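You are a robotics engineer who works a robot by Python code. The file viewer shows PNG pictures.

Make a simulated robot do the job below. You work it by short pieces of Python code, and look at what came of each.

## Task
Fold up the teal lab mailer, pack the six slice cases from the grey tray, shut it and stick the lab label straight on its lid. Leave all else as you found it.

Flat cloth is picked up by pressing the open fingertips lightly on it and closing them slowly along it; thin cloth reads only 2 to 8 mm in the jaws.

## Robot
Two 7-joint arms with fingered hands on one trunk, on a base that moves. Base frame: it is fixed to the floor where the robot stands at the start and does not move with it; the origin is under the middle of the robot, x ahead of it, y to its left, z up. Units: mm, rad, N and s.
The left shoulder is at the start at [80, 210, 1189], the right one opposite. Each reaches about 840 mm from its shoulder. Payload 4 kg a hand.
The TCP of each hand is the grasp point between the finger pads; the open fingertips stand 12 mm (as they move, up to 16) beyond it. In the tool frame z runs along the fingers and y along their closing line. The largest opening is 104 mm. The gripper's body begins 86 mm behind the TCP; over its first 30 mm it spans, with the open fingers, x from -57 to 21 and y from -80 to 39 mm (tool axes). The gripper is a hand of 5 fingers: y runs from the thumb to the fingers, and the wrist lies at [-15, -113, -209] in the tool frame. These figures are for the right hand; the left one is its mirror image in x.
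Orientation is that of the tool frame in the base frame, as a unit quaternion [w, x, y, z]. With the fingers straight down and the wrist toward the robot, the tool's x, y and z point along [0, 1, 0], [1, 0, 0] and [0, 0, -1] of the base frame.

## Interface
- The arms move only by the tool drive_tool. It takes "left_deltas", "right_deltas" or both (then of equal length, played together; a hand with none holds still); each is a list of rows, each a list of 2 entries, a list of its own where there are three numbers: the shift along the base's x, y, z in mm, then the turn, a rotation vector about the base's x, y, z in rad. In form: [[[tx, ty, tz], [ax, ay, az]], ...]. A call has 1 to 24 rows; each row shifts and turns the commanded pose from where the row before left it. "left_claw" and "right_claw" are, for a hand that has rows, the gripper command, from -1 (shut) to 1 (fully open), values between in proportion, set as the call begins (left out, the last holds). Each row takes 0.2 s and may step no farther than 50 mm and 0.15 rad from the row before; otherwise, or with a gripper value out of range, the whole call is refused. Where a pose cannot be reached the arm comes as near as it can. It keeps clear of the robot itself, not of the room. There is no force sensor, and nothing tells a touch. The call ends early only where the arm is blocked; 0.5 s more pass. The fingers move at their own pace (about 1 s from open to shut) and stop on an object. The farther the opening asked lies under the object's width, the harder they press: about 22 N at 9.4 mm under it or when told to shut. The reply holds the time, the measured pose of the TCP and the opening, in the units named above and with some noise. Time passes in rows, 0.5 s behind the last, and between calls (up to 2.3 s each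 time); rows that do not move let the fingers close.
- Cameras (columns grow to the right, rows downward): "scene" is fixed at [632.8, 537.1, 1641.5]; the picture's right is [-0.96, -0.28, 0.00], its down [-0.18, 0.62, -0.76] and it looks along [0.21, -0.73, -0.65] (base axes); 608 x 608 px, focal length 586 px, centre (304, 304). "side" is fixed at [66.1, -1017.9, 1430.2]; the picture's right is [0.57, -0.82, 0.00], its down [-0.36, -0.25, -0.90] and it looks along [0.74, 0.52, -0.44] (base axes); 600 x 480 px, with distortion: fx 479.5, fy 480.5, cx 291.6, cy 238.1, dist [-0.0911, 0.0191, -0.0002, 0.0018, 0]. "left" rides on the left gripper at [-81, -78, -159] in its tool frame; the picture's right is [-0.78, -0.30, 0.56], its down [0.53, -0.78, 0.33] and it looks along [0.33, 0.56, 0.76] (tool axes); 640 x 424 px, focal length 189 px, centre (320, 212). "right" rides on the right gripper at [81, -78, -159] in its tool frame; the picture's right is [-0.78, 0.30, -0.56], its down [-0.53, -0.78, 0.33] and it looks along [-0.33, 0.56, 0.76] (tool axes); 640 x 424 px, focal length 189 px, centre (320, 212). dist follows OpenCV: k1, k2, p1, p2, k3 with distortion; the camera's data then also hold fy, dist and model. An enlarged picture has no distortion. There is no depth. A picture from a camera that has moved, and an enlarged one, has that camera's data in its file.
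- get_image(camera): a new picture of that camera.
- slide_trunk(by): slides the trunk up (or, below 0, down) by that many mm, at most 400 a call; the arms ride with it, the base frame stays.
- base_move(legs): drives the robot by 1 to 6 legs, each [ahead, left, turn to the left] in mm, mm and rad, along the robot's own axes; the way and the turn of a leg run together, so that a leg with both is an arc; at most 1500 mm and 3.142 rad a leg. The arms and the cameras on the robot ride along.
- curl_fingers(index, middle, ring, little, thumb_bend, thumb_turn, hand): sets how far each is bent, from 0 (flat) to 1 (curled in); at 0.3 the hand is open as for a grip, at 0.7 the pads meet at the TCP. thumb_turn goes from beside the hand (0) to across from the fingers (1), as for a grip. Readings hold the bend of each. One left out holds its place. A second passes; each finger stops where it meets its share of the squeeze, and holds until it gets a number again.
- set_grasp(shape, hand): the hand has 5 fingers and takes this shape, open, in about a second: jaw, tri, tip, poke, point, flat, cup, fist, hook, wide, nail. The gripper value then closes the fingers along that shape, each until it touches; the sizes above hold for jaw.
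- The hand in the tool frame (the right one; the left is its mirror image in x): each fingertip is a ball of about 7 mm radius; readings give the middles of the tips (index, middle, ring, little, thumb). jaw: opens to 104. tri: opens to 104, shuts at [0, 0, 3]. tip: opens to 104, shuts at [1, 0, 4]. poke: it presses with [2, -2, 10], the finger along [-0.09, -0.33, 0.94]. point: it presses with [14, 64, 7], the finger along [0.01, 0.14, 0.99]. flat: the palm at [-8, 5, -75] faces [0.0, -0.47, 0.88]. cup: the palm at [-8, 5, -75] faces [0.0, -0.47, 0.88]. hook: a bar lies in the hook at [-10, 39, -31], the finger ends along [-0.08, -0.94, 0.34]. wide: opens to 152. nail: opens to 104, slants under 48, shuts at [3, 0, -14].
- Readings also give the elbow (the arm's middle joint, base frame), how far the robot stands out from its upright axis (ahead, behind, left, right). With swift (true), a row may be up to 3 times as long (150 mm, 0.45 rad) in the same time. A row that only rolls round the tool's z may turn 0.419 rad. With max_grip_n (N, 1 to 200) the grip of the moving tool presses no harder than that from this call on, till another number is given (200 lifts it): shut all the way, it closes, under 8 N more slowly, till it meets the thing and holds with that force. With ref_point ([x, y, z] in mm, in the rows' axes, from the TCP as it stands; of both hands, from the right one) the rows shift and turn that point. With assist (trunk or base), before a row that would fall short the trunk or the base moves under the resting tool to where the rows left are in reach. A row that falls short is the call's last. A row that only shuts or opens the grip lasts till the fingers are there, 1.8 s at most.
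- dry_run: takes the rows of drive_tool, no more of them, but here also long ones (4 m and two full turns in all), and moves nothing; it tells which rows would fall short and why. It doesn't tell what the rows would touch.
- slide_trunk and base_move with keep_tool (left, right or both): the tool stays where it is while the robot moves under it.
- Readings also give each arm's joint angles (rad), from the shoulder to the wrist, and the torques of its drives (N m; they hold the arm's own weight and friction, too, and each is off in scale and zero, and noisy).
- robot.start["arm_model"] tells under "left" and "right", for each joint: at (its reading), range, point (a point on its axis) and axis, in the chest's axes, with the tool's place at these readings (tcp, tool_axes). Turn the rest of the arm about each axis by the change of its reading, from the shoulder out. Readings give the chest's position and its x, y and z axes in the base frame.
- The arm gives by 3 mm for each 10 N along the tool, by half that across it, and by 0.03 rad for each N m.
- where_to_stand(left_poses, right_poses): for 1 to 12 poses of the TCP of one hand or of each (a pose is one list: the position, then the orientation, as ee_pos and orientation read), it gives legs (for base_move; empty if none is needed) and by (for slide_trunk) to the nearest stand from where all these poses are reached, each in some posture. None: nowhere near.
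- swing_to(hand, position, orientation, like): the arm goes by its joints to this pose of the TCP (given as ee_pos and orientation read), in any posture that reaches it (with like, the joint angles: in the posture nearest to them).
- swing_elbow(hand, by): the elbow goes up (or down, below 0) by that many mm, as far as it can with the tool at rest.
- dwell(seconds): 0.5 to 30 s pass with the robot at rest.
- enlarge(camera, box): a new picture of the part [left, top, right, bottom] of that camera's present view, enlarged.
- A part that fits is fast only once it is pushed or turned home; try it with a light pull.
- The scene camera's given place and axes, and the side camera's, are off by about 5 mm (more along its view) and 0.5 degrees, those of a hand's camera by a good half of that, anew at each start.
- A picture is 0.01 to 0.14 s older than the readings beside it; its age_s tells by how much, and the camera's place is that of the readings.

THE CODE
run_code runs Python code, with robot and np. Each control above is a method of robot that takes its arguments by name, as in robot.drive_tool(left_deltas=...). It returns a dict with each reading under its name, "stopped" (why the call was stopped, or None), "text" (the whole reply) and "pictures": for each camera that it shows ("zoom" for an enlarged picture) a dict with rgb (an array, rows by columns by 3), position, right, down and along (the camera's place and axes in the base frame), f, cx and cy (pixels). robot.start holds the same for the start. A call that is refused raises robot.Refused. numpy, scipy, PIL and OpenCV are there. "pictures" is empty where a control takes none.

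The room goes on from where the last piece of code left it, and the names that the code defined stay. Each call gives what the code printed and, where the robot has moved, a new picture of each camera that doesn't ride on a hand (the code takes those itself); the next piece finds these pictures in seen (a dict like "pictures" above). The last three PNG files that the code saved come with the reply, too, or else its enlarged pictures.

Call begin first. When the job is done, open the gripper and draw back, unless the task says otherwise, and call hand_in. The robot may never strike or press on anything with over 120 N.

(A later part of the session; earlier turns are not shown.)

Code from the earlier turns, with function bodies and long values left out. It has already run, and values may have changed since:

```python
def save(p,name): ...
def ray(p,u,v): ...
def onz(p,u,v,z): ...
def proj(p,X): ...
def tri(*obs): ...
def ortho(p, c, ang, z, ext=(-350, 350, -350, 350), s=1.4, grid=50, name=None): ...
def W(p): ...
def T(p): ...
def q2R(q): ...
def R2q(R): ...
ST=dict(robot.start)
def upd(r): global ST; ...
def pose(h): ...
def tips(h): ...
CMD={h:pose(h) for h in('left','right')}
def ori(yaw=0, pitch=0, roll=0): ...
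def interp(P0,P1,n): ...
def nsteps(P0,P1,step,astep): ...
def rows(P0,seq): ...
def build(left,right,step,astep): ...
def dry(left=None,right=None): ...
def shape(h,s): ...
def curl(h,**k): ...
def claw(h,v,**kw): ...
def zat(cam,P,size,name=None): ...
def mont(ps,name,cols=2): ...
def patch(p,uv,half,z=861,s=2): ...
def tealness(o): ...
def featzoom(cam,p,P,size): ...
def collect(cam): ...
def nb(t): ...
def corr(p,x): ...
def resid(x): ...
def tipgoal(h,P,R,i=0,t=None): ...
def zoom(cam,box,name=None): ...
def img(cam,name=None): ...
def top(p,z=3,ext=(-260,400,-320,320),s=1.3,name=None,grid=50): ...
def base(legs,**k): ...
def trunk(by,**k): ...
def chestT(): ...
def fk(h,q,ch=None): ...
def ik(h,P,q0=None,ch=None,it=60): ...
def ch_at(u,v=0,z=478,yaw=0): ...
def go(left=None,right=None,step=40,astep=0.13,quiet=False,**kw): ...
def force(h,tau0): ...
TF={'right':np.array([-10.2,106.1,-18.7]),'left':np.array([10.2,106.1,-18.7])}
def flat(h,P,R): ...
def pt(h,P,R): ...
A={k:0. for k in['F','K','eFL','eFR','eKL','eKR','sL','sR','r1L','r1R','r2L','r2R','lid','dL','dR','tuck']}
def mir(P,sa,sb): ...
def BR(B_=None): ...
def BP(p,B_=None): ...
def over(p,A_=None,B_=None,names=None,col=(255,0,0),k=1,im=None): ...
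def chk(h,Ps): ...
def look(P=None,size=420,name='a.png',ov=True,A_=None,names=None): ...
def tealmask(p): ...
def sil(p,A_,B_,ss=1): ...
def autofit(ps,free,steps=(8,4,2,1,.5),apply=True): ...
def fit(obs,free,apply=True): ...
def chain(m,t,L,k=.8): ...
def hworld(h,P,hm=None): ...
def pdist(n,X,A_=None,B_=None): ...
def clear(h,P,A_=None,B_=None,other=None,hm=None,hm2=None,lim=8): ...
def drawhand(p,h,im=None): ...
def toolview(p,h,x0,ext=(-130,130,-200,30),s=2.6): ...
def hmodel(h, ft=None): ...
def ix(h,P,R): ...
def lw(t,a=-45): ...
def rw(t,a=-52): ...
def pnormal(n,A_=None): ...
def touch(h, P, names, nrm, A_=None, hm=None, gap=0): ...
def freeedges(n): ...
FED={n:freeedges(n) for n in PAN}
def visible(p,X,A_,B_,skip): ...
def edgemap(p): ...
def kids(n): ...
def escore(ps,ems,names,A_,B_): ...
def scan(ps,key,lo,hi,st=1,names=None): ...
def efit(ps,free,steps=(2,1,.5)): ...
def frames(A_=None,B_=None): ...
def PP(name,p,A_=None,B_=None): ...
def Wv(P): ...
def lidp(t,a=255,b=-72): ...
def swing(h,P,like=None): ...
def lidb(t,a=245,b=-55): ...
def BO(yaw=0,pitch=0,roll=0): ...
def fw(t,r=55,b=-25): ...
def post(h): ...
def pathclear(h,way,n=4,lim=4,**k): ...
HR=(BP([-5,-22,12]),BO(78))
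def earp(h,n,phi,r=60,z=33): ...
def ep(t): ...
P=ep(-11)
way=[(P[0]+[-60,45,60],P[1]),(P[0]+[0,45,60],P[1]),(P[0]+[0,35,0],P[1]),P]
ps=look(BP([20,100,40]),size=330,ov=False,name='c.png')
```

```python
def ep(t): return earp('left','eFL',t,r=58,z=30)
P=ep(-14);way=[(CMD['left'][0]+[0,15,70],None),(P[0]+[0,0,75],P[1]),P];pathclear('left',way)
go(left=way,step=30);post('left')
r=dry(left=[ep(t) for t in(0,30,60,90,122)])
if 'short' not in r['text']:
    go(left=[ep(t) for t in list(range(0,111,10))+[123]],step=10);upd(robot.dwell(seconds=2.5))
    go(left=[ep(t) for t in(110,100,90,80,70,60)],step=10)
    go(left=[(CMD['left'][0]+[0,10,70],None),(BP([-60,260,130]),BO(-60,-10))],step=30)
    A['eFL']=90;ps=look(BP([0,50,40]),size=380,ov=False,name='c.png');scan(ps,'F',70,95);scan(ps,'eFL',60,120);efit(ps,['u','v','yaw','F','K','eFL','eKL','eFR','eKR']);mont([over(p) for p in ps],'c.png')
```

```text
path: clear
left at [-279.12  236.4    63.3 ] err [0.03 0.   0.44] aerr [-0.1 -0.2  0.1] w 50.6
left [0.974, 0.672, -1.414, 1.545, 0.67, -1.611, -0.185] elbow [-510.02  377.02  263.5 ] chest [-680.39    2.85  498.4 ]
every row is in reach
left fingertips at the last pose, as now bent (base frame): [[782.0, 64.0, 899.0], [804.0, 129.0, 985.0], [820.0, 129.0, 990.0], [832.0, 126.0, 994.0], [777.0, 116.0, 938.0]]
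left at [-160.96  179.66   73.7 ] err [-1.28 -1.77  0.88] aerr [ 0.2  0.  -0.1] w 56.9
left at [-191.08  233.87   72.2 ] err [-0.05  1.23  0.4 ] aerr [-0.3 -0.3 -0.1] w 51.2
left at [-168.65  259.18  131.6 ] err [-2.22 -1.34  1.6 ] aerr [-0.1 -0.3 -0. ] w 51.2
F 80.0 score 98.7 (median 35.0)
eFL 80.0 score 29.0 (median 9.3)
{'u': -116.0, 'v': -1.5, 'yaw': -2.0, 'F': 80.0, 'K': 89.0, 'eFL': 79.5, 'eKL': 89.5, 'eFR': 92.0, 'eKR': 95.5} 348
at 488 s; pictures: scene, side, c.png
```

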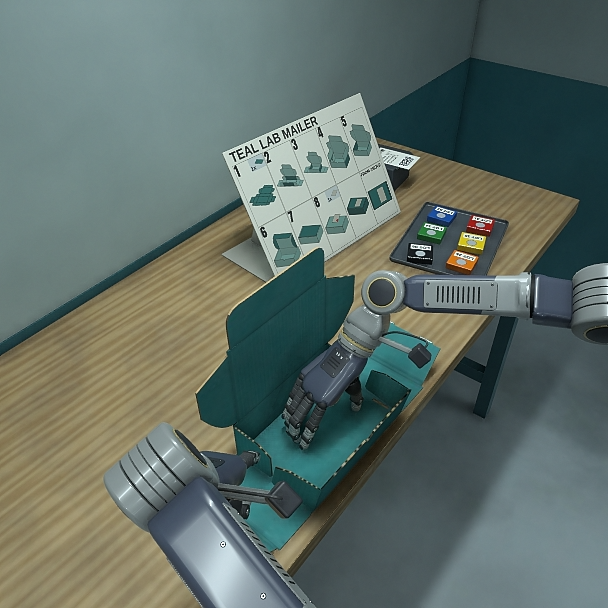

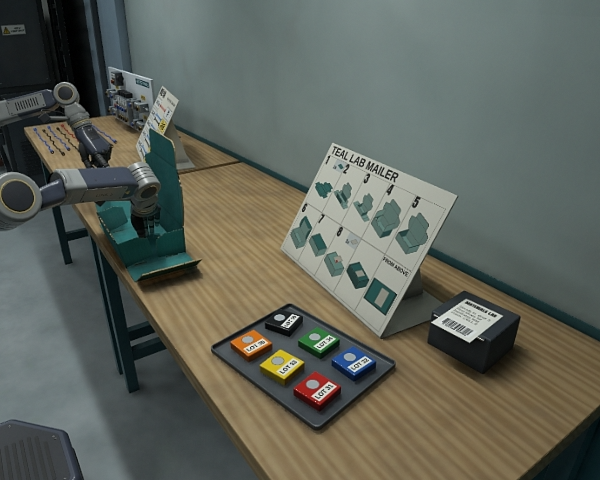

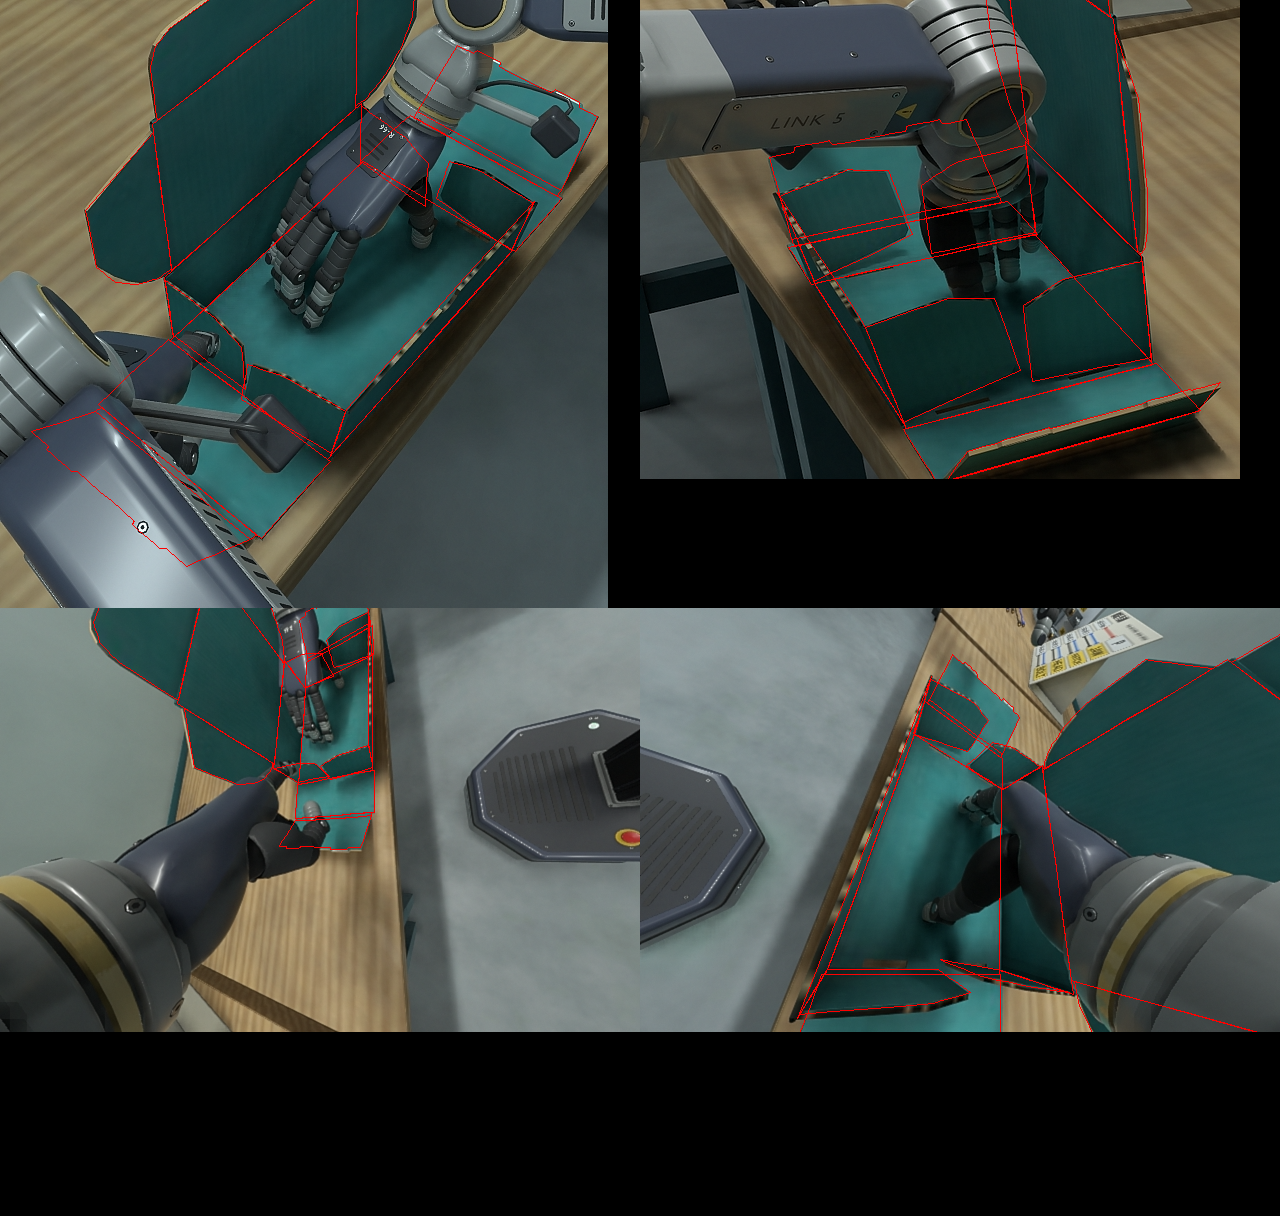

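```python
def ep(t): return earp('left','eFL',t,r=58,z=30)
P=ep(62);go(left=[(P[0]+[0,10,70],P[1]),P],step=30)
go(left=[ep(t) for t in(70,80,90,100,110,124)],step=10);upd(robot.dwell(seconds=3))
go(left=[ep(t) for t in(110,100,90,80,70)],step=10)
def fwl(t,r=52,b=45): return ix('left',PP('F',[-76-r,b,-9],{'F':t}),BO(-50,0))
P=fwl(66);way=[(CMD['left'][0]+[0,15,80],None),(P[0]+[-30,60,110],P[1]),(P[0]+[-20,30,0],P[1]),P];pathclear('left',way)
go(left=way,step=30);go(left=[fwl(t) for t in(75,83,91)],step=6);upd(robot.dwell(seconds=10))
go(left=[fwl(t) for t in(83,75,66)],step=8);post('left')
ps=look(BP([0,0,40]),size=400,ov=False,name='c.png');scan(ps,'F',70,95);scan(ps,'eFL',60,120);efit(ps,['u','v','yaw','F','K','eFL','eKL','eFR','eKR','dL','dR']);mont([over(p) for p in ps],'c.png')
def gap(n1,n2,A_): return min(pdist(n2,PP(n1,FED[n1],A_),A_).min(),pdist(n1,PP(n2,FED[n2],A_),A_).min())-1.5
for s in 'LR':
  for K_ in(89,85,80): print(s,K_,[round(min(gap('r2'+s,'d'+s,{'K':K_,'s'+s:t,'r1'+s:r_,'r2'+s:13}) for t in range(30,91,4)),1) for r_ in(27,45)])
```

```text
left at [-190.75  230.79   76.4 ] err [ 0.53 -0.48  2.61] aerr [ 0.   0.2 -0.2] w 51.2
left at [-162.93  179.23   74.7 ] err [-1.11 -1.32 -0.15] aerr [0.1 0.3 0.1] w 50.9
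left at [-184.31  224.05   74.1 ] err [-0.27 -1.85 -0.46] aerr [-0.1 -0.2  0. ] w 53.5
path: clear
left at [-269.78  128.59   21.3 ] err [-0.28 -1.46  0.96] aerr [ 0.1  0.1 -0.3] w 53.6
left at [-249.25  128.11   28.5 ] err [-1.02 -1.22 -0.15] aerr [ 0.3 -0.1 -0.5] w 54.6
left at [-268.76  128.98   20.5 ] err [ 0.74 -1.07  0.16] aerr [ 0.1 -0.2 -0.1] w 50.8
left [1.471, 0.435, -1.841, 1.635, 0.792, -0.972, -0.658] elbow [-602.63  346.2   230.3 ] chest [-680.66    4.67  498.8 ]
F 87.0 score 96.5 (median 36.4)
eFL 95.0 score 24.5 (median 5.6)
{'u': -115.5, 'v': -1.5, 'yaw': -2.1, 'F': 87.0, 'K': 89.0, 'eFL': 95.5, 'eKL': 91.5, 'eFR': 91.0, 'eKR': 95.0, 'dL': -0.5, 'dR': 13.5} 388
L 89 [np.float64(0.5), np.float64(0.5)]
L 85 [np.float64(6.0), np.float64(5.9)]
L 80 [np.float64(12.5), np.float64(12.4)]
R 89 [np.float64(-3.0), np.float64(-3.0)]
R 85 [np.float64(-1.4), np.float64(-0.8)]
R 80 [np.float64(7.5), np.float64(7.9)]
at 517 s; pictures: scene, side, c.png
```

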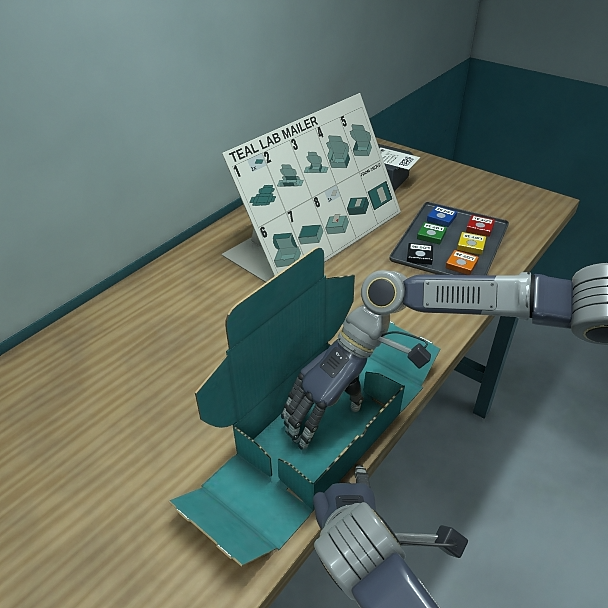

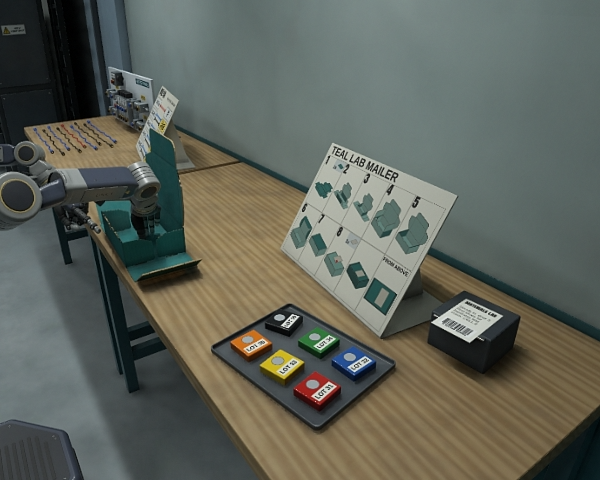

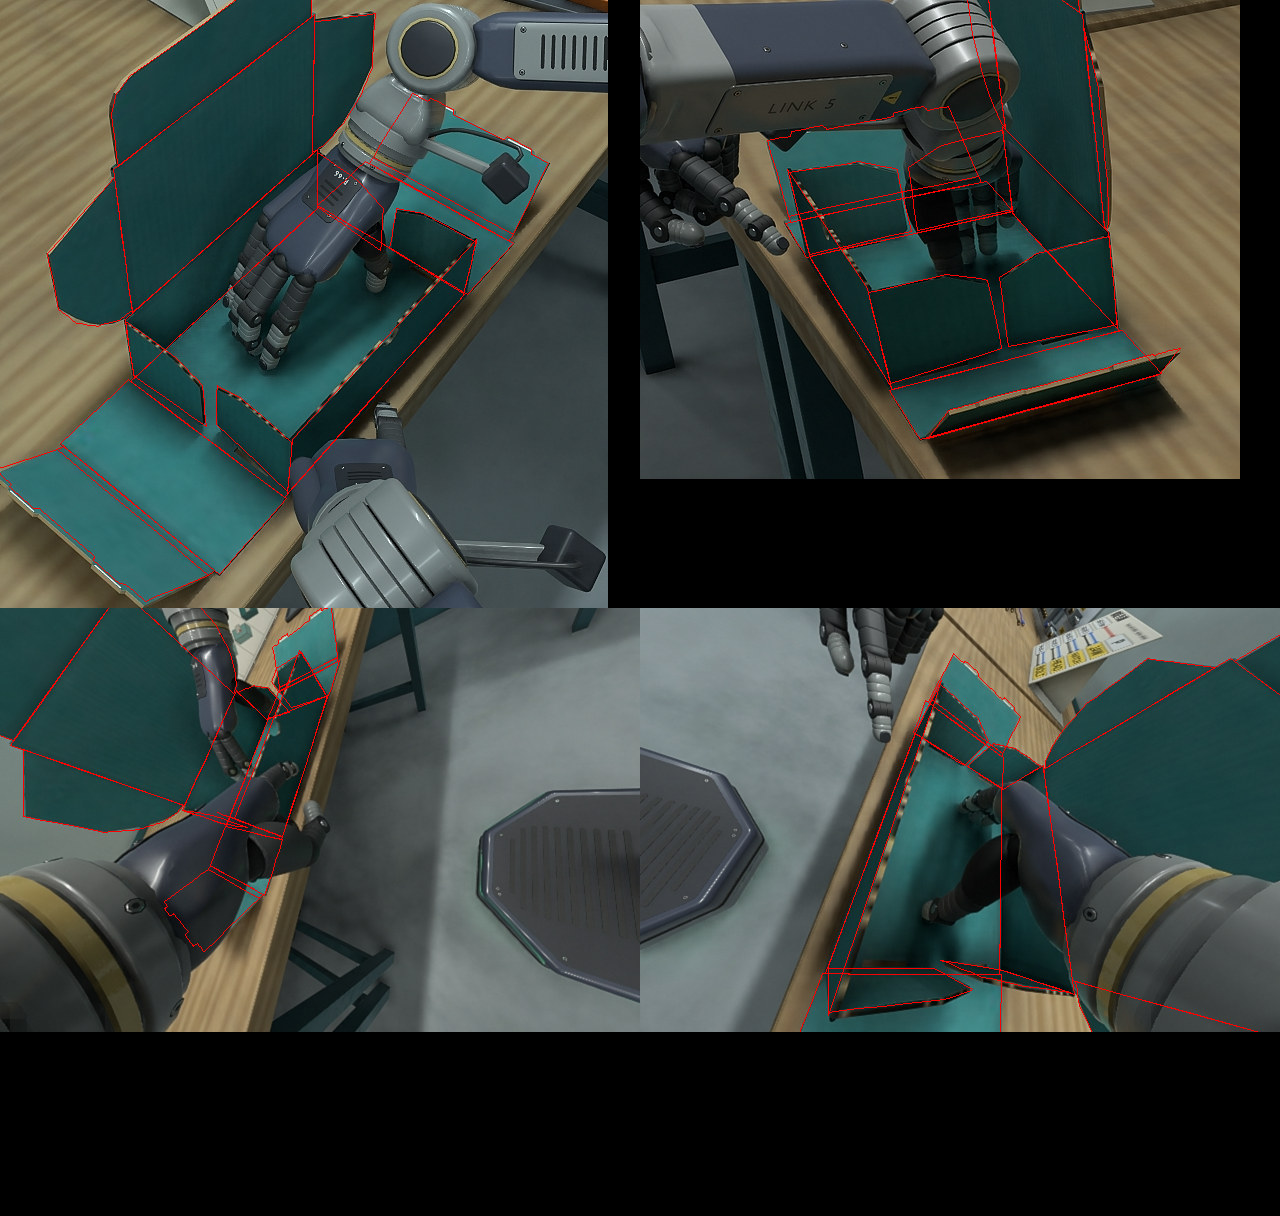

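```python
def lidbl(t,a=245,b=75): return ix('left',PP('lid',[a,b,9],{'K':t}),BO(-55,10))
P=lidbl(98);way=[(CMD['left'][0]+[0,40,130],None),P];pathclear('left',way);print(clear('left',lidbl(70),{'K':70}))
go(left=way,step=30);go(left=[lidbl(t) for t in(88,78,68)],step=12);upd(robot.dwell(seconds=0.5));go(left=[lidbl(t) for t in(78,88,98)],step=14)
ps=look(BP([30,0,80]),size=440,ov=False);scan(ps,'K',70,95,names=['lid','tuck','dL','dR']);efit(ps,['u','v','yaw','F','K','eKL','eKR','dR']);mont([over(p) for p in ps],'a.png')
print([round(min(gap('r2R','dR',{'sR':t,'r1R':r_,'r2R':13}) for t in range(30,91,4)),1) for r_ in(27,45)])
```

```text
path: clear
lid:ixT 1
left at [-109.23  153.45  126.2 ] err [-0.28 -0.68  0.09] aerr [-0.  -0.3  0.1] w 50.8
left at [-20.59 151.05 122.6 ] err [1.02 0.12 2.08] aerr [-0.1 -0.2 -0. ] w 49.3
left at [-107.92  153.1   126.4 ] err [ 1.04 -1.03  0.29] aerr [-0.1 -0.2 -0. ] w 53.5
K 80.0 score 103.3 (median -3.9)
{'u': -115.5, 'v': -0.5, 'yaw': -2.0, 'F': 87.0, 'K': 79.5, 'eKL': 90.5, 'eKR': 95.0, 'dR': 14.5} 450
[np.float64(7.7), np.float64(8.1)]
at 527 s; pictures: scene, side, a.png
```

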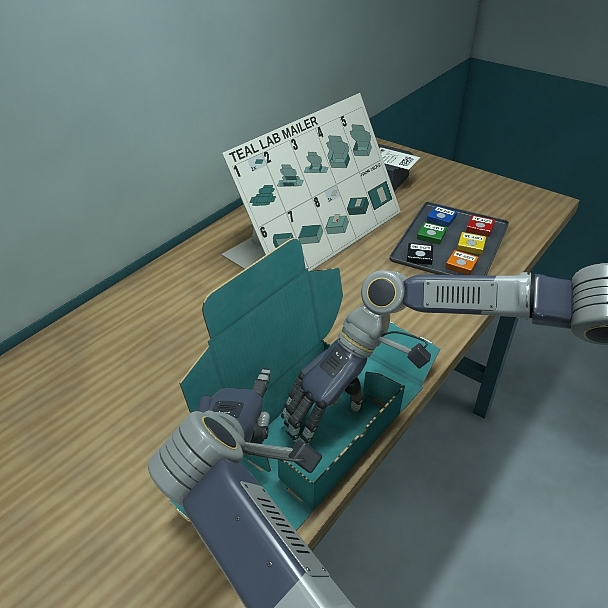

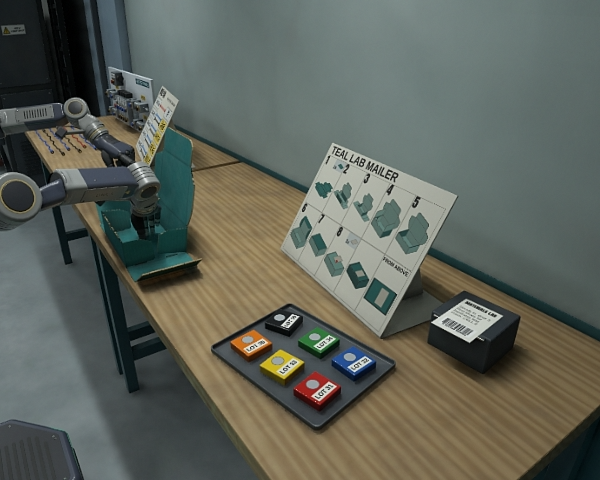

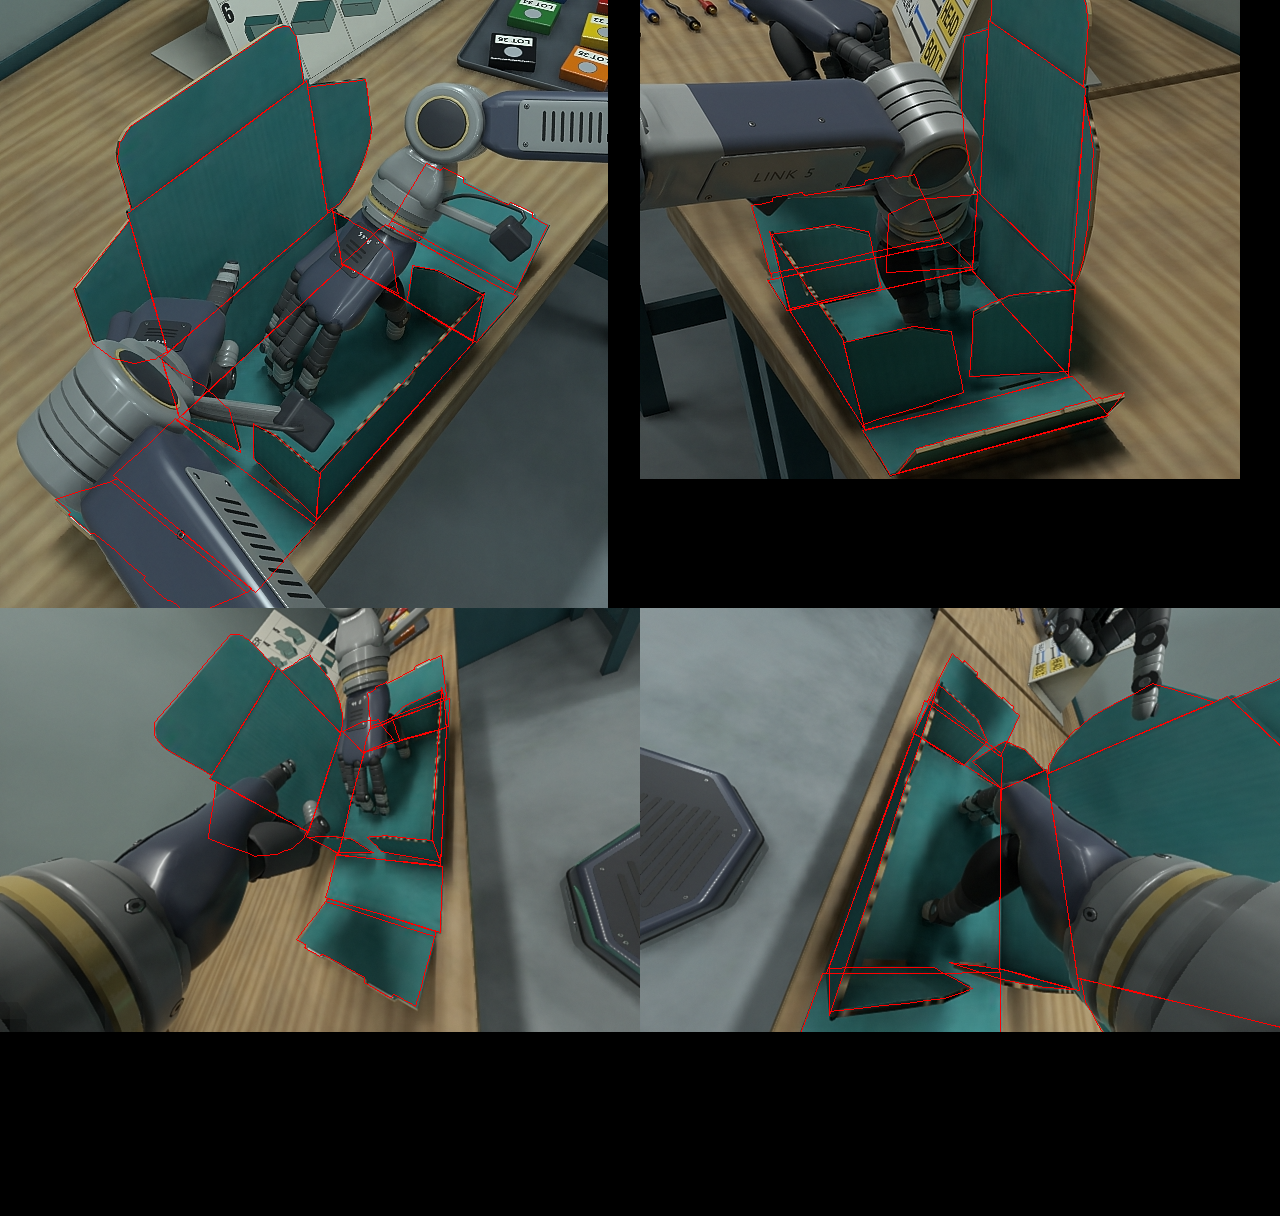

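```python
go(left=[(BP([-60,230,150]),BO(-80,0))],right=[(pose('right')[0]+[0,0,15],CMD['right'][1]),(pose('right')[0]+[-10,0,125],CMD['right'][1]),(BP([-70,-300,130]),BO(72,10))],step=30)
shape('left','jaw');shape('right','flat');upd(robot.dwell(seconds=1))
base([[30,0,0.005]]);trunk(-20)
HL=(BP([-8,99,12]),BO(-85));way=[(HL[0]+[0,0,120],HL[1]),(HL[0]+[0,0,10],HL[1])];print(clear('left',HL,lim=12));chk('left',way)
def sidep(h,t,roll=None,a=0):
    n='R' if h=='right' else 'L';s=1 if n=='L' else -1;A_={'s'+n:t}
    if roll is not None: A_.update({'r1'+n:roll/2,'r2'+n:roll/2})
    rho=np.interp(t,[0,15,50,90],[106,96,62,58]);R=BO(-s*76,np.interp(t,[0,30,90],[16,22,8]))
    P=flat(h,PP('s'+n,[a,s*(118+rho),-9],A_),R)
    nr=pnormal('s'+n,A_);P=touch(h,(P[0]+nr*25,P[1]),['s'+n,'r1'+n,'r2'+n],nr,A_)
    z=(P[0]+P[1].apply(TF[h]))[2]
    return (P[0]+[0,0,max(0,11-z)],P[1])
ts=[0,8,15,25,35,50,65,80,90]
SP=[sidep('right',t) for t in ts];chk('right',SP)
for t,P in zip(ts,SP): print(t,BR().inv().apply(P[0]+P[1].apply(TF['right'])-BP([0,0,0])),clear('right',P,{'sR':t},other=HL,lim=10))
```

```text
left at [-167.96  232.25  149.9 ] err [-0.32  0.84 -0.1 ] aerr [-0.   0.1  0.2] w 53.5
right at [-195.1  -296.36  128.3 ] err [ 0.57  1.59 -1.7 ] aerr [ 0.1 -0.1  0.2] w 94.6
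robot [-651.58    4.26] 0.1361352534239488
chest z 1339.2
base:miT -2, sL:thT 1, TABLE:miT 1
left [(0, 0), (0, 0)] [ 0.48  0.87 -1.23  0.89  1.47 -1.15 -1.35]
right [(0, 0), (0, 0), (0, 0), (0, 0), (0, 0), (0, 0), (0, 0), (0, 0), (0, 0)] [ 0.77  0.55 -0.69  1.07  1.13 -1.46 -1.54]
0 [   0.   -224.     15.98] r2R:miT 0
8 [   0.   -216.25   25.77] r2R:miT 0
15 [  -0.   -209.04   32.65] r2R:miT 0
25 [   0.   -196.64   37.03] sR:miT 7, r1R:miT 2, r2R:miT 0
35 [  -0.   -184.95   39.38] sR:miT 1, r1R:miT 0, r2R:miT 1
50 [  -0.   -164.91   43.07] sR:miT 0, r1R:miT 3, r2R:mi3 8
65 [   0.   -151.64   52.57] sR:miT 0, r1R:miT 4, r2R:mi3 10
80 [  -0.   -136.69   58.11] sR:miT -0, r1R:miT 5
90 [   0.   -126.36   59.5 ] eFR:miT 6, sR:miT 0, r1R:miT 6
at 539 s; pictures: scene, side
```

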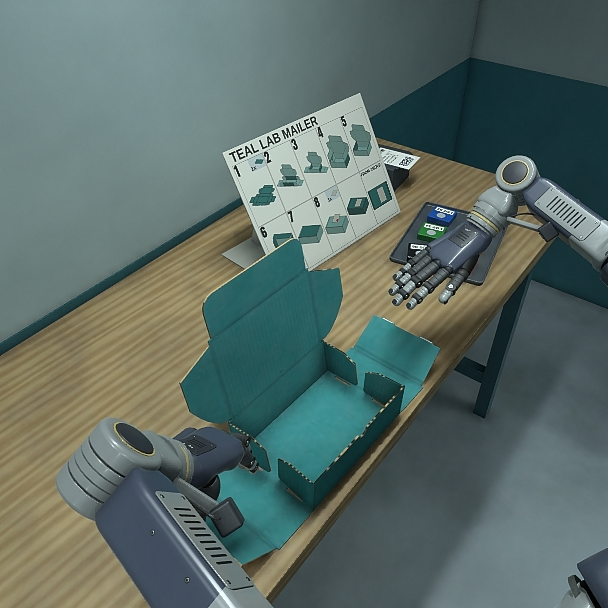

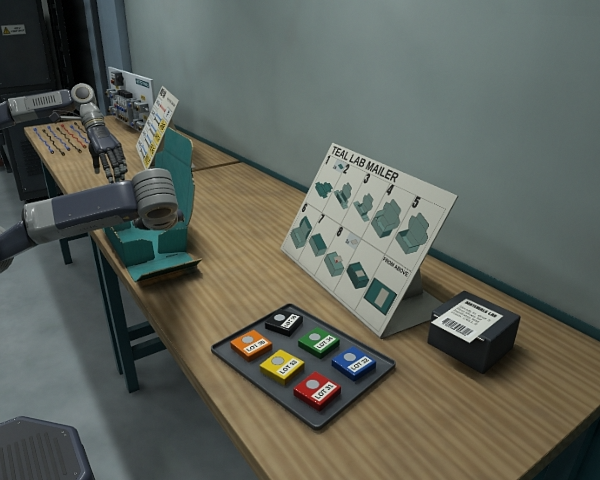

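```python
go(left=way);go(left=(HL[0]+[0,0,-10],HL[1]),step=6)
P=SP[0];Pb=(P[0]+[-12,-55,0],P[1])
go(right=[(Pb[0]+[0,0,70],Pb[1]),Pb,(P[0]+[0,-5,-2],P[1])],step=20)
go(right=SP[:6],step=7)
A['sR']=50;ps=look(BP([0,-110,60]),size=360,ov=False);scan(ps,'sR',30,60);efit(ps,['u','v','yaw','sR','r1R','K']);mont([over(p) for p in ps],'a.png')
```

```text
left at [-117.34   98.93   20.9 ] err [ 2.79  0.22 -1.1 ] aerr [ 0.2  0.2 -0. ] w 103.9
left at [-117.17   99.32   11.1 ] err [2.96 0.6  9.1 ] aerr [-1.6 -0.7  0.2] w 96.4
right at [-157.45 -319.94  -33.1 ] err [ 2.09 -0.26  0.14] aerr [-0.1  0.1 -0. ] w 0.0
right at [-154.39 -255.89    0.  ] err [ 2.83 -1.35  6.39] aerr [ 2.4 -0.8 -0.4] w 0.0
sR 52.0 score 26.7 (median 12.9)
{'u': -115.5, 'v': -0.5, 'yaw': -2.0, 'sR': 52.0, 'r1R': 27.0, 'K': 79.5} 281
at 551 s; pictures: scene, side, a.png
```

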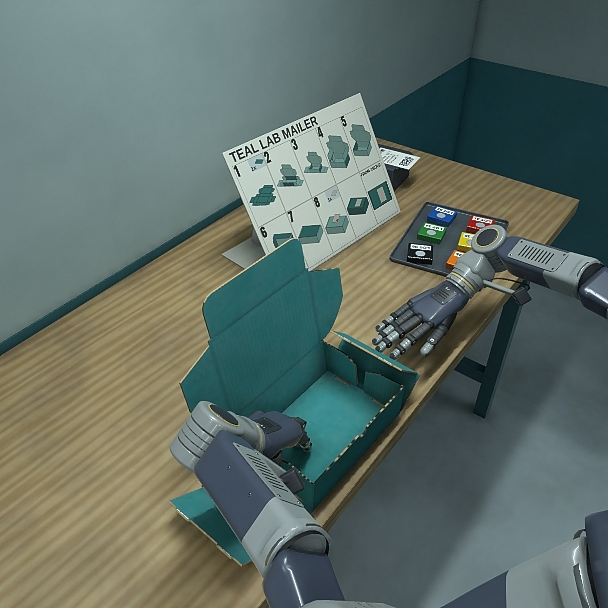

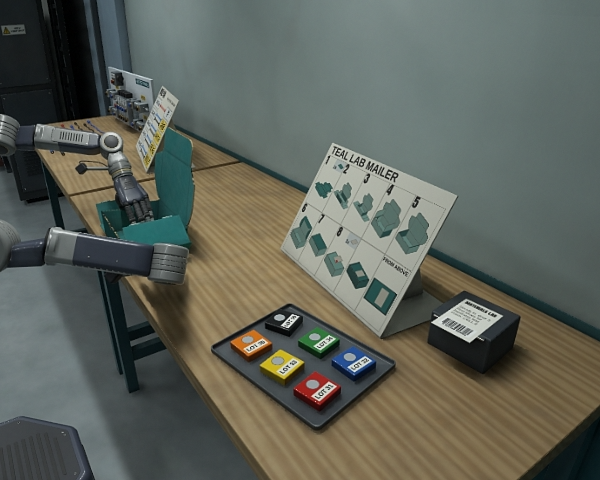

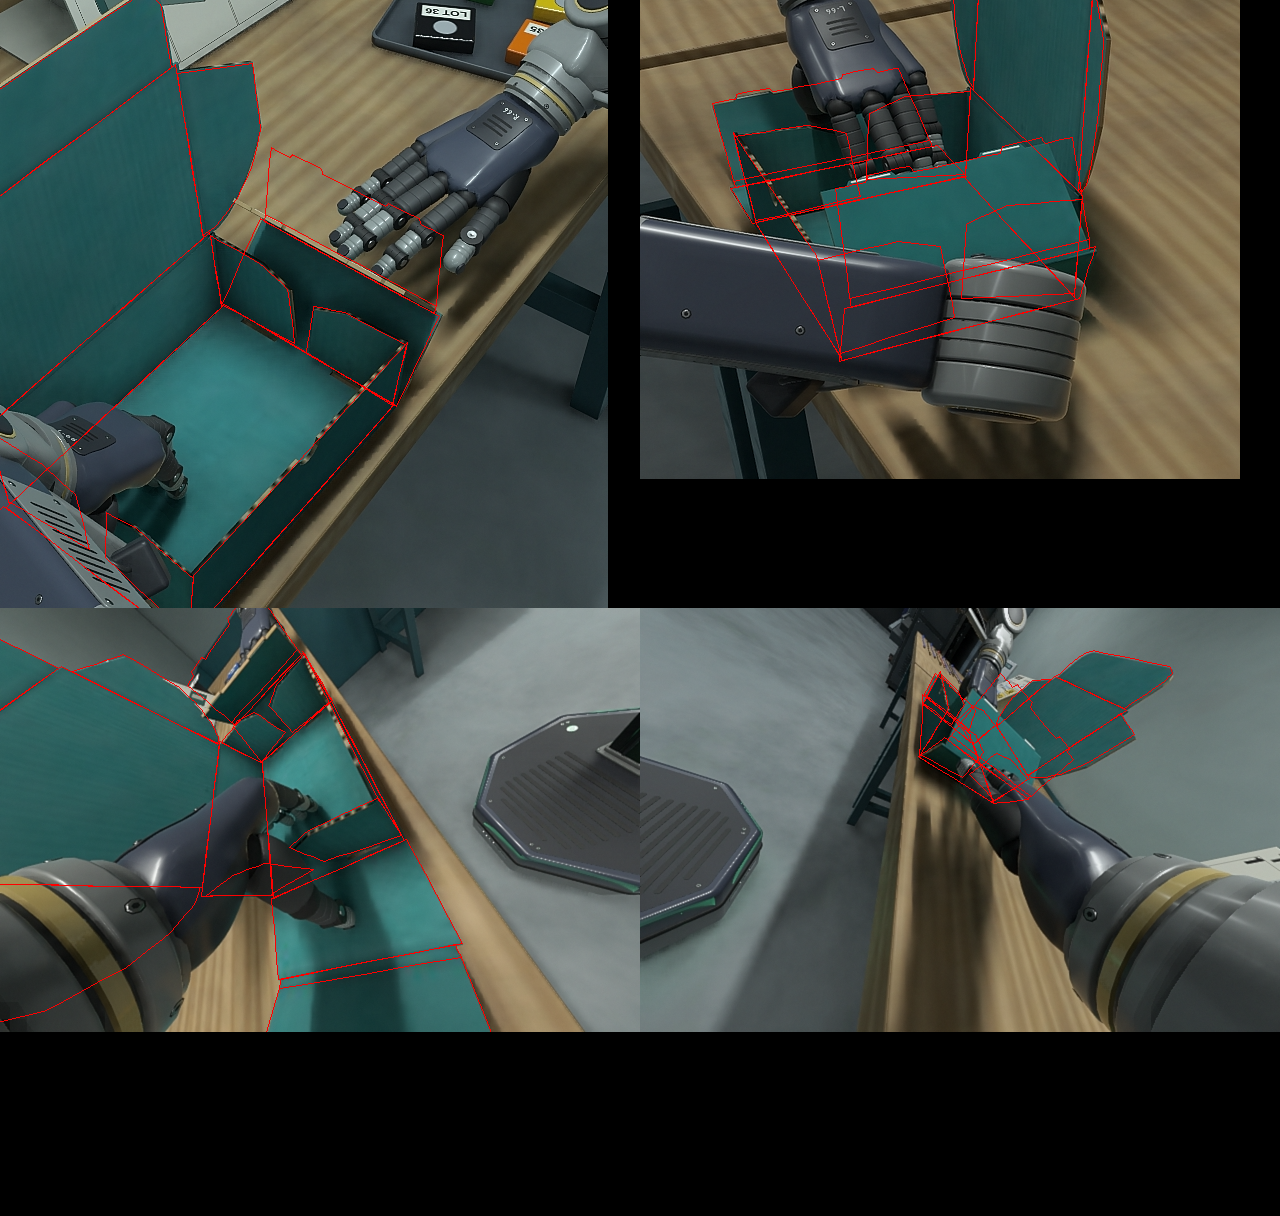

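```python
def scan2(ps,n,s_rng,r_rng,split=.5):
    ems=[edgemap(p) for p in ps];best=None
    for s_ in s_rng:
        for r_ in r_rng:
            A_={'s'+n:s_,'r1'+n:r_*split,'r2'+n:r_*(1-split)};c_=escore(ps,ems,kids('s'+n),A_,None)
            if best is None or c_>best[0]: best=(c_,A_)
    A.update(best[1]);print(best)
def toB(X): return BR().inv().apply(np.array(X)-BP([0,0,0]))
scan2(ps,'R',range(40,75,3),range(40,100,4));efit(ps,['sR','r1R','r2R']);print(toB(tips('right')),ST['right_fingertips'],clear('right',pose('right')))
mont([over(ps[0]),over(ps[2]),zat('right',BP([0,-165,60]),150),zat('side',BP([0,-165,60]),200)],'a.png')
```

```text
(np.float32(51.134842), {'sR': 49, 'r1R': 46.0, 'r2R': 46.0})
{'sR': 48.5, 'r1R': 46.0, 'r2R': 46.0} 314
[[ -21.6  -173.63   54.85]
 [   3.66 -166.03   67.47]
 [  21.7  -183.12   55.6 ]
 [  36.32 -214.67   56.02]
 [ -59.56 -209.67   63.35]] [[12.2, 96.2, -23.6], [-10.4, 113.3, -30.8], [-32.1, 97.9, -23.7], [-54.1, 72.7, -33.2], [40.0, 57.4, -46.7]] sR:ixT -0, r1R:miT -2, r2R:miT -3
at 553 s; pictures: a.png
```

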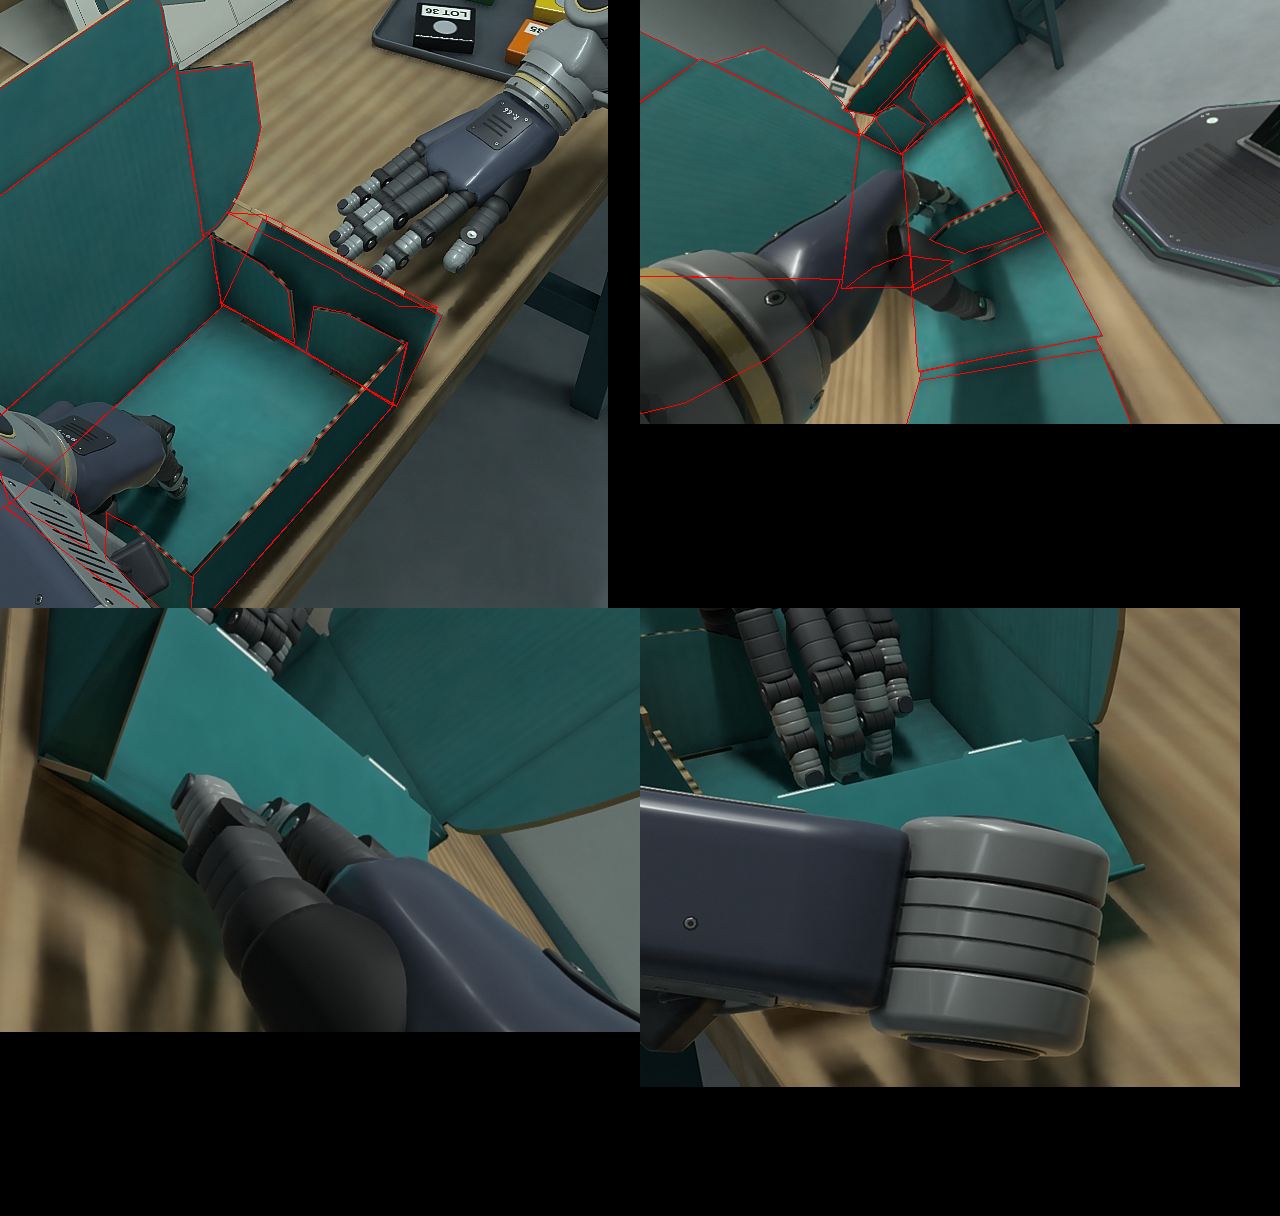

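```python
go(right=[(CMD['right'][0]+[0,-4,22],None),(CMD['right'][0]+[-8,-40,22],None),(CMD['right'][0]+[-15,-65,10],None)],step=8);print(ST['right_fingertips'])
ps=look(BP([0,-130,50]),size=330,ov=False);scan2(ps,'R',range(10,50,3),range(44,100,4));efit(ps,['u','v','yaw','sR','r1R','r2R','K','F','eKR','eFR']);mont([over(p) for p in ps],'a.png')
```

```text
right at [-172.45 -317.98    3.  ] err [-0.23  1.56 -0.61] aerr [-0.1  0.1 -0.1] w 0.0
[[11.6, 97.0, -24.0], [-10.2, 106.4, -19.1], [-32.1, 97.9, -23.7], [-54.9, 73.5, -33.2], [40.0, 57.4, -46.7]]
(np.float32(70.62972), {'sR': 25, 'r1R': 48.0, 'r2R': 48.0})
{'u': -115.5, 'v': 0.0, 'yaw': -2.2, 'sR': 25.0, 'r1R': 48.0, 'r2R': 48.0, 'K': 81.5, 'F': 89.5, 'eKR': 95.0, 'eFR': 88.0} 352
at 559 s; pictures: scene, side, a.png
```

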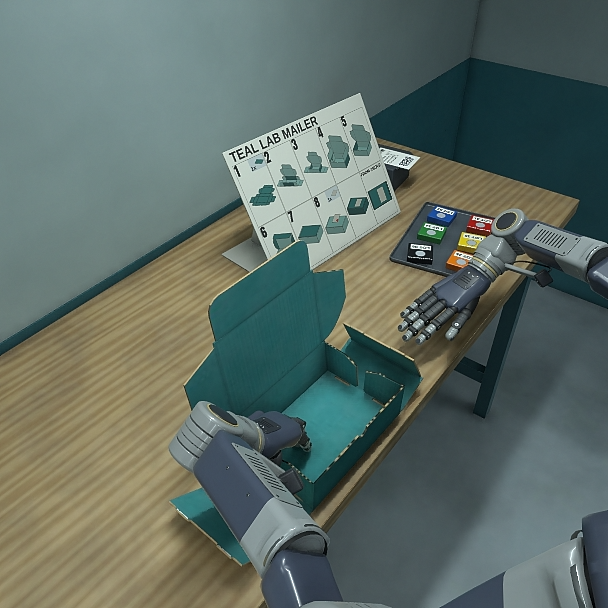

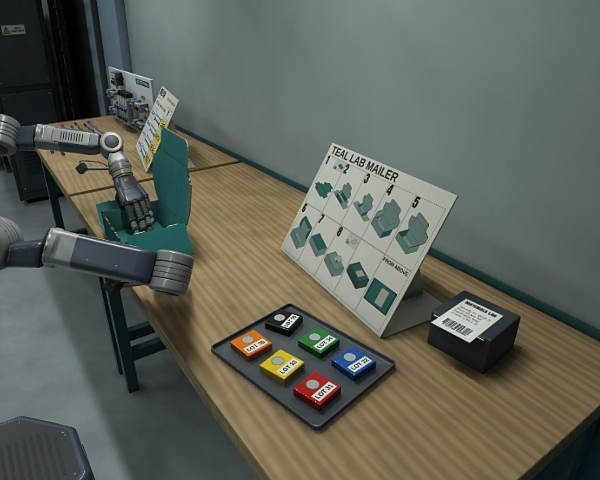

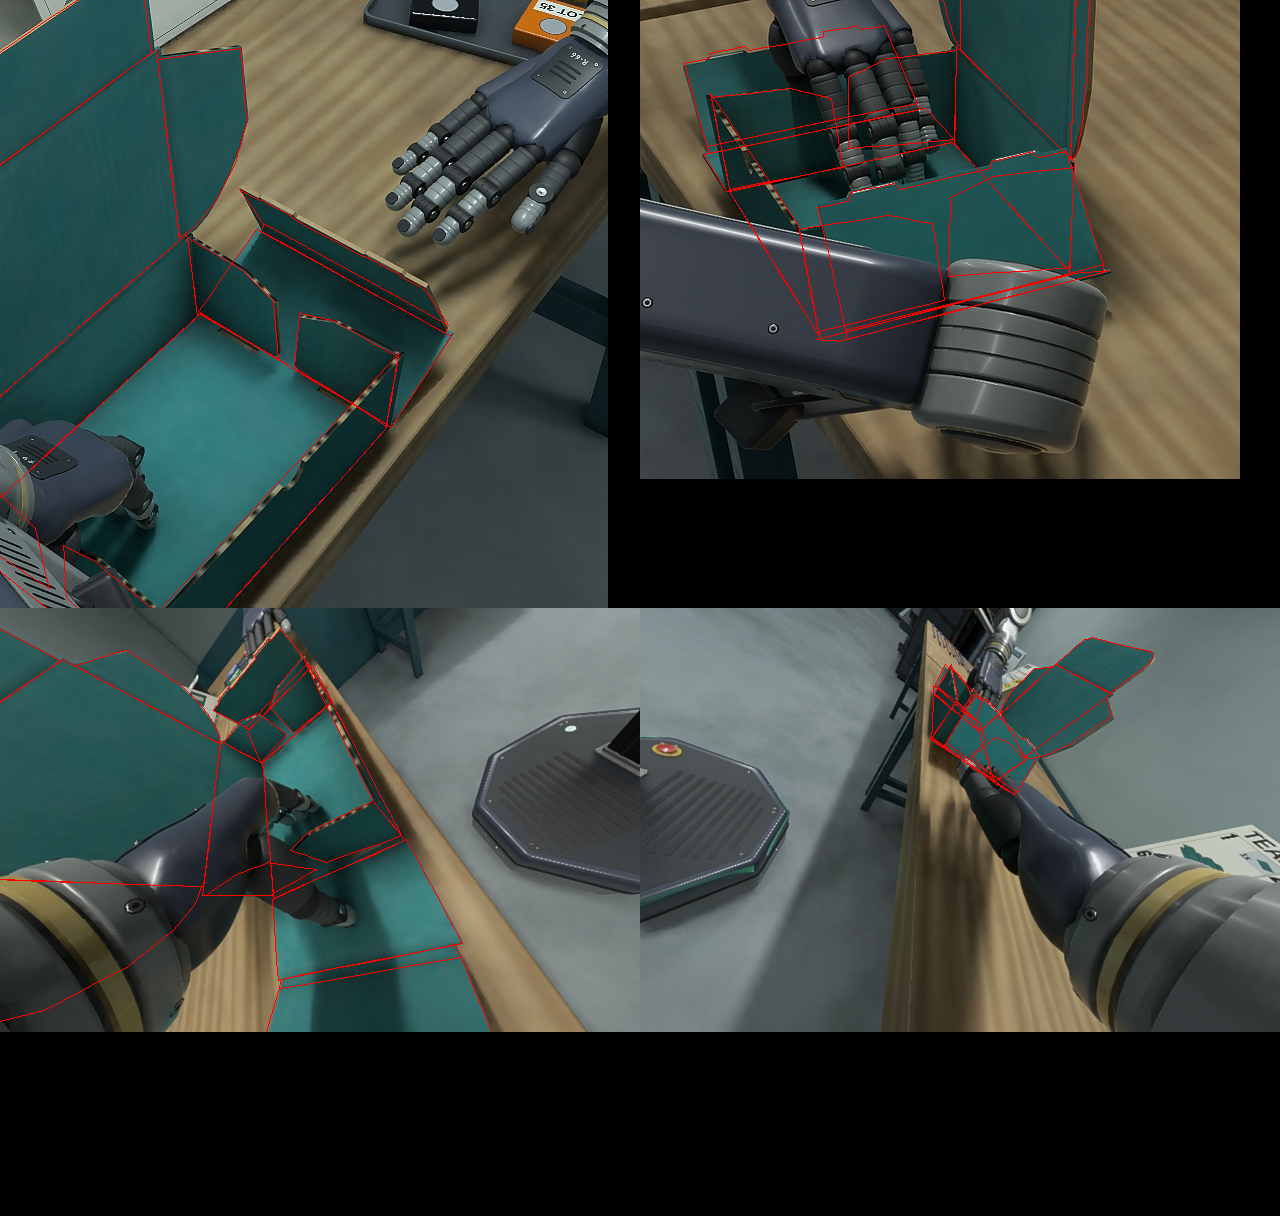

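```python
def sidep(h,t,a=0):
    n='R' if h=='right' else 'L';s=1 if n=='L' else -1;A_={'s'+n:t}
    rho=np.interp(t,[20,50,90],[56,52,50]);R=BO(-s*76,np.interp(t,[20,50,90],[22,20,8]))
    P=flat(h,PP('s'+n,[a,s*(118+rho),-9],A_),R)
    nr=pnormal('s'+n,A_);P=touch(h,(P[0]+nr*25,P[1]),['s'+n,'r1'+n,'r2'+n],nr,A_)
    z=(P[0]+P[1].apply(TF[h]))[2]
    return (P[0]+[0,0,max(0,11-z)],P[1])
ts=[22,30,40,50,60,70,80,88]
SP=[sidep('right',t) for t in ts]
for t,P in zip(ts,SP): print(t,toB(P[0]+P[1].apply(TF['right'])),clear('right',P,{'sR':t},lim=6),round(gap('r2R','dR',{'sR':t}),1))
P=SP[0];go(right=[(P[0]+[-10,-45,0],P[1]),P],step=15)
go(right=SP[1:],step=6)
A['sR']=88;ps=look(BP([0,-100,60]),size=330,ov=False);scan2(ps,'R',range(76,92,2),range(80,112,3));efit(ps,['u','v','yaw','sR','r1R','r2R','K','F']);mont([over(p) for p in ps],'a.png')
```

```text
22 [  -0.   -173.04   14.04] sR:miT -0, r1R:mi3 0, r2R:mi2 5 9.7
30 [   0.   -169.83   21.05] sR:miT 0, r1R:mi3 2 6.3
40 [  -0.   -164.61   28.92] sR:miT 0, r1R:mi3 5 6.3
50 [   0.   -158.25   35.6 ] sR:miT -0 6.8
60 [  -0.   -151.44   41.66] sR:miT 0 7.1
70 [  -0.   -143.74   46.4 ] sR:miT 0 7.3
80 [   0.   -135.42   49.71] sR:miT 0 6.8
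88 [  -0.   -128.49   51.26] eFR:miT 3, sR:miT -0 7.8
right at [-156.97 -254.74  -44.4 ] err [ 0.72  3.16 -1.57] aerr [-0.2  0.3  0.1] w 0.0
right at [-158.36 -223.78   17.2 ] err [ 0.55 -0.21  0.29] aerr [ 0.2  0.1 -0.2] w 0.0
(np.float32(67.79397), {'sR': 90, 'r1R': 47.5, 'r2R': 47.5})
{'u': -114.0, 'v': -2.0, 'yaw': -2.0, 'sR': 92.0, 'r1R': 46.5, 'r2R': 46.5, 'K': 83.5, 'F': 88.5} 278
at 567 s; pictures: scene, side, a.png
```

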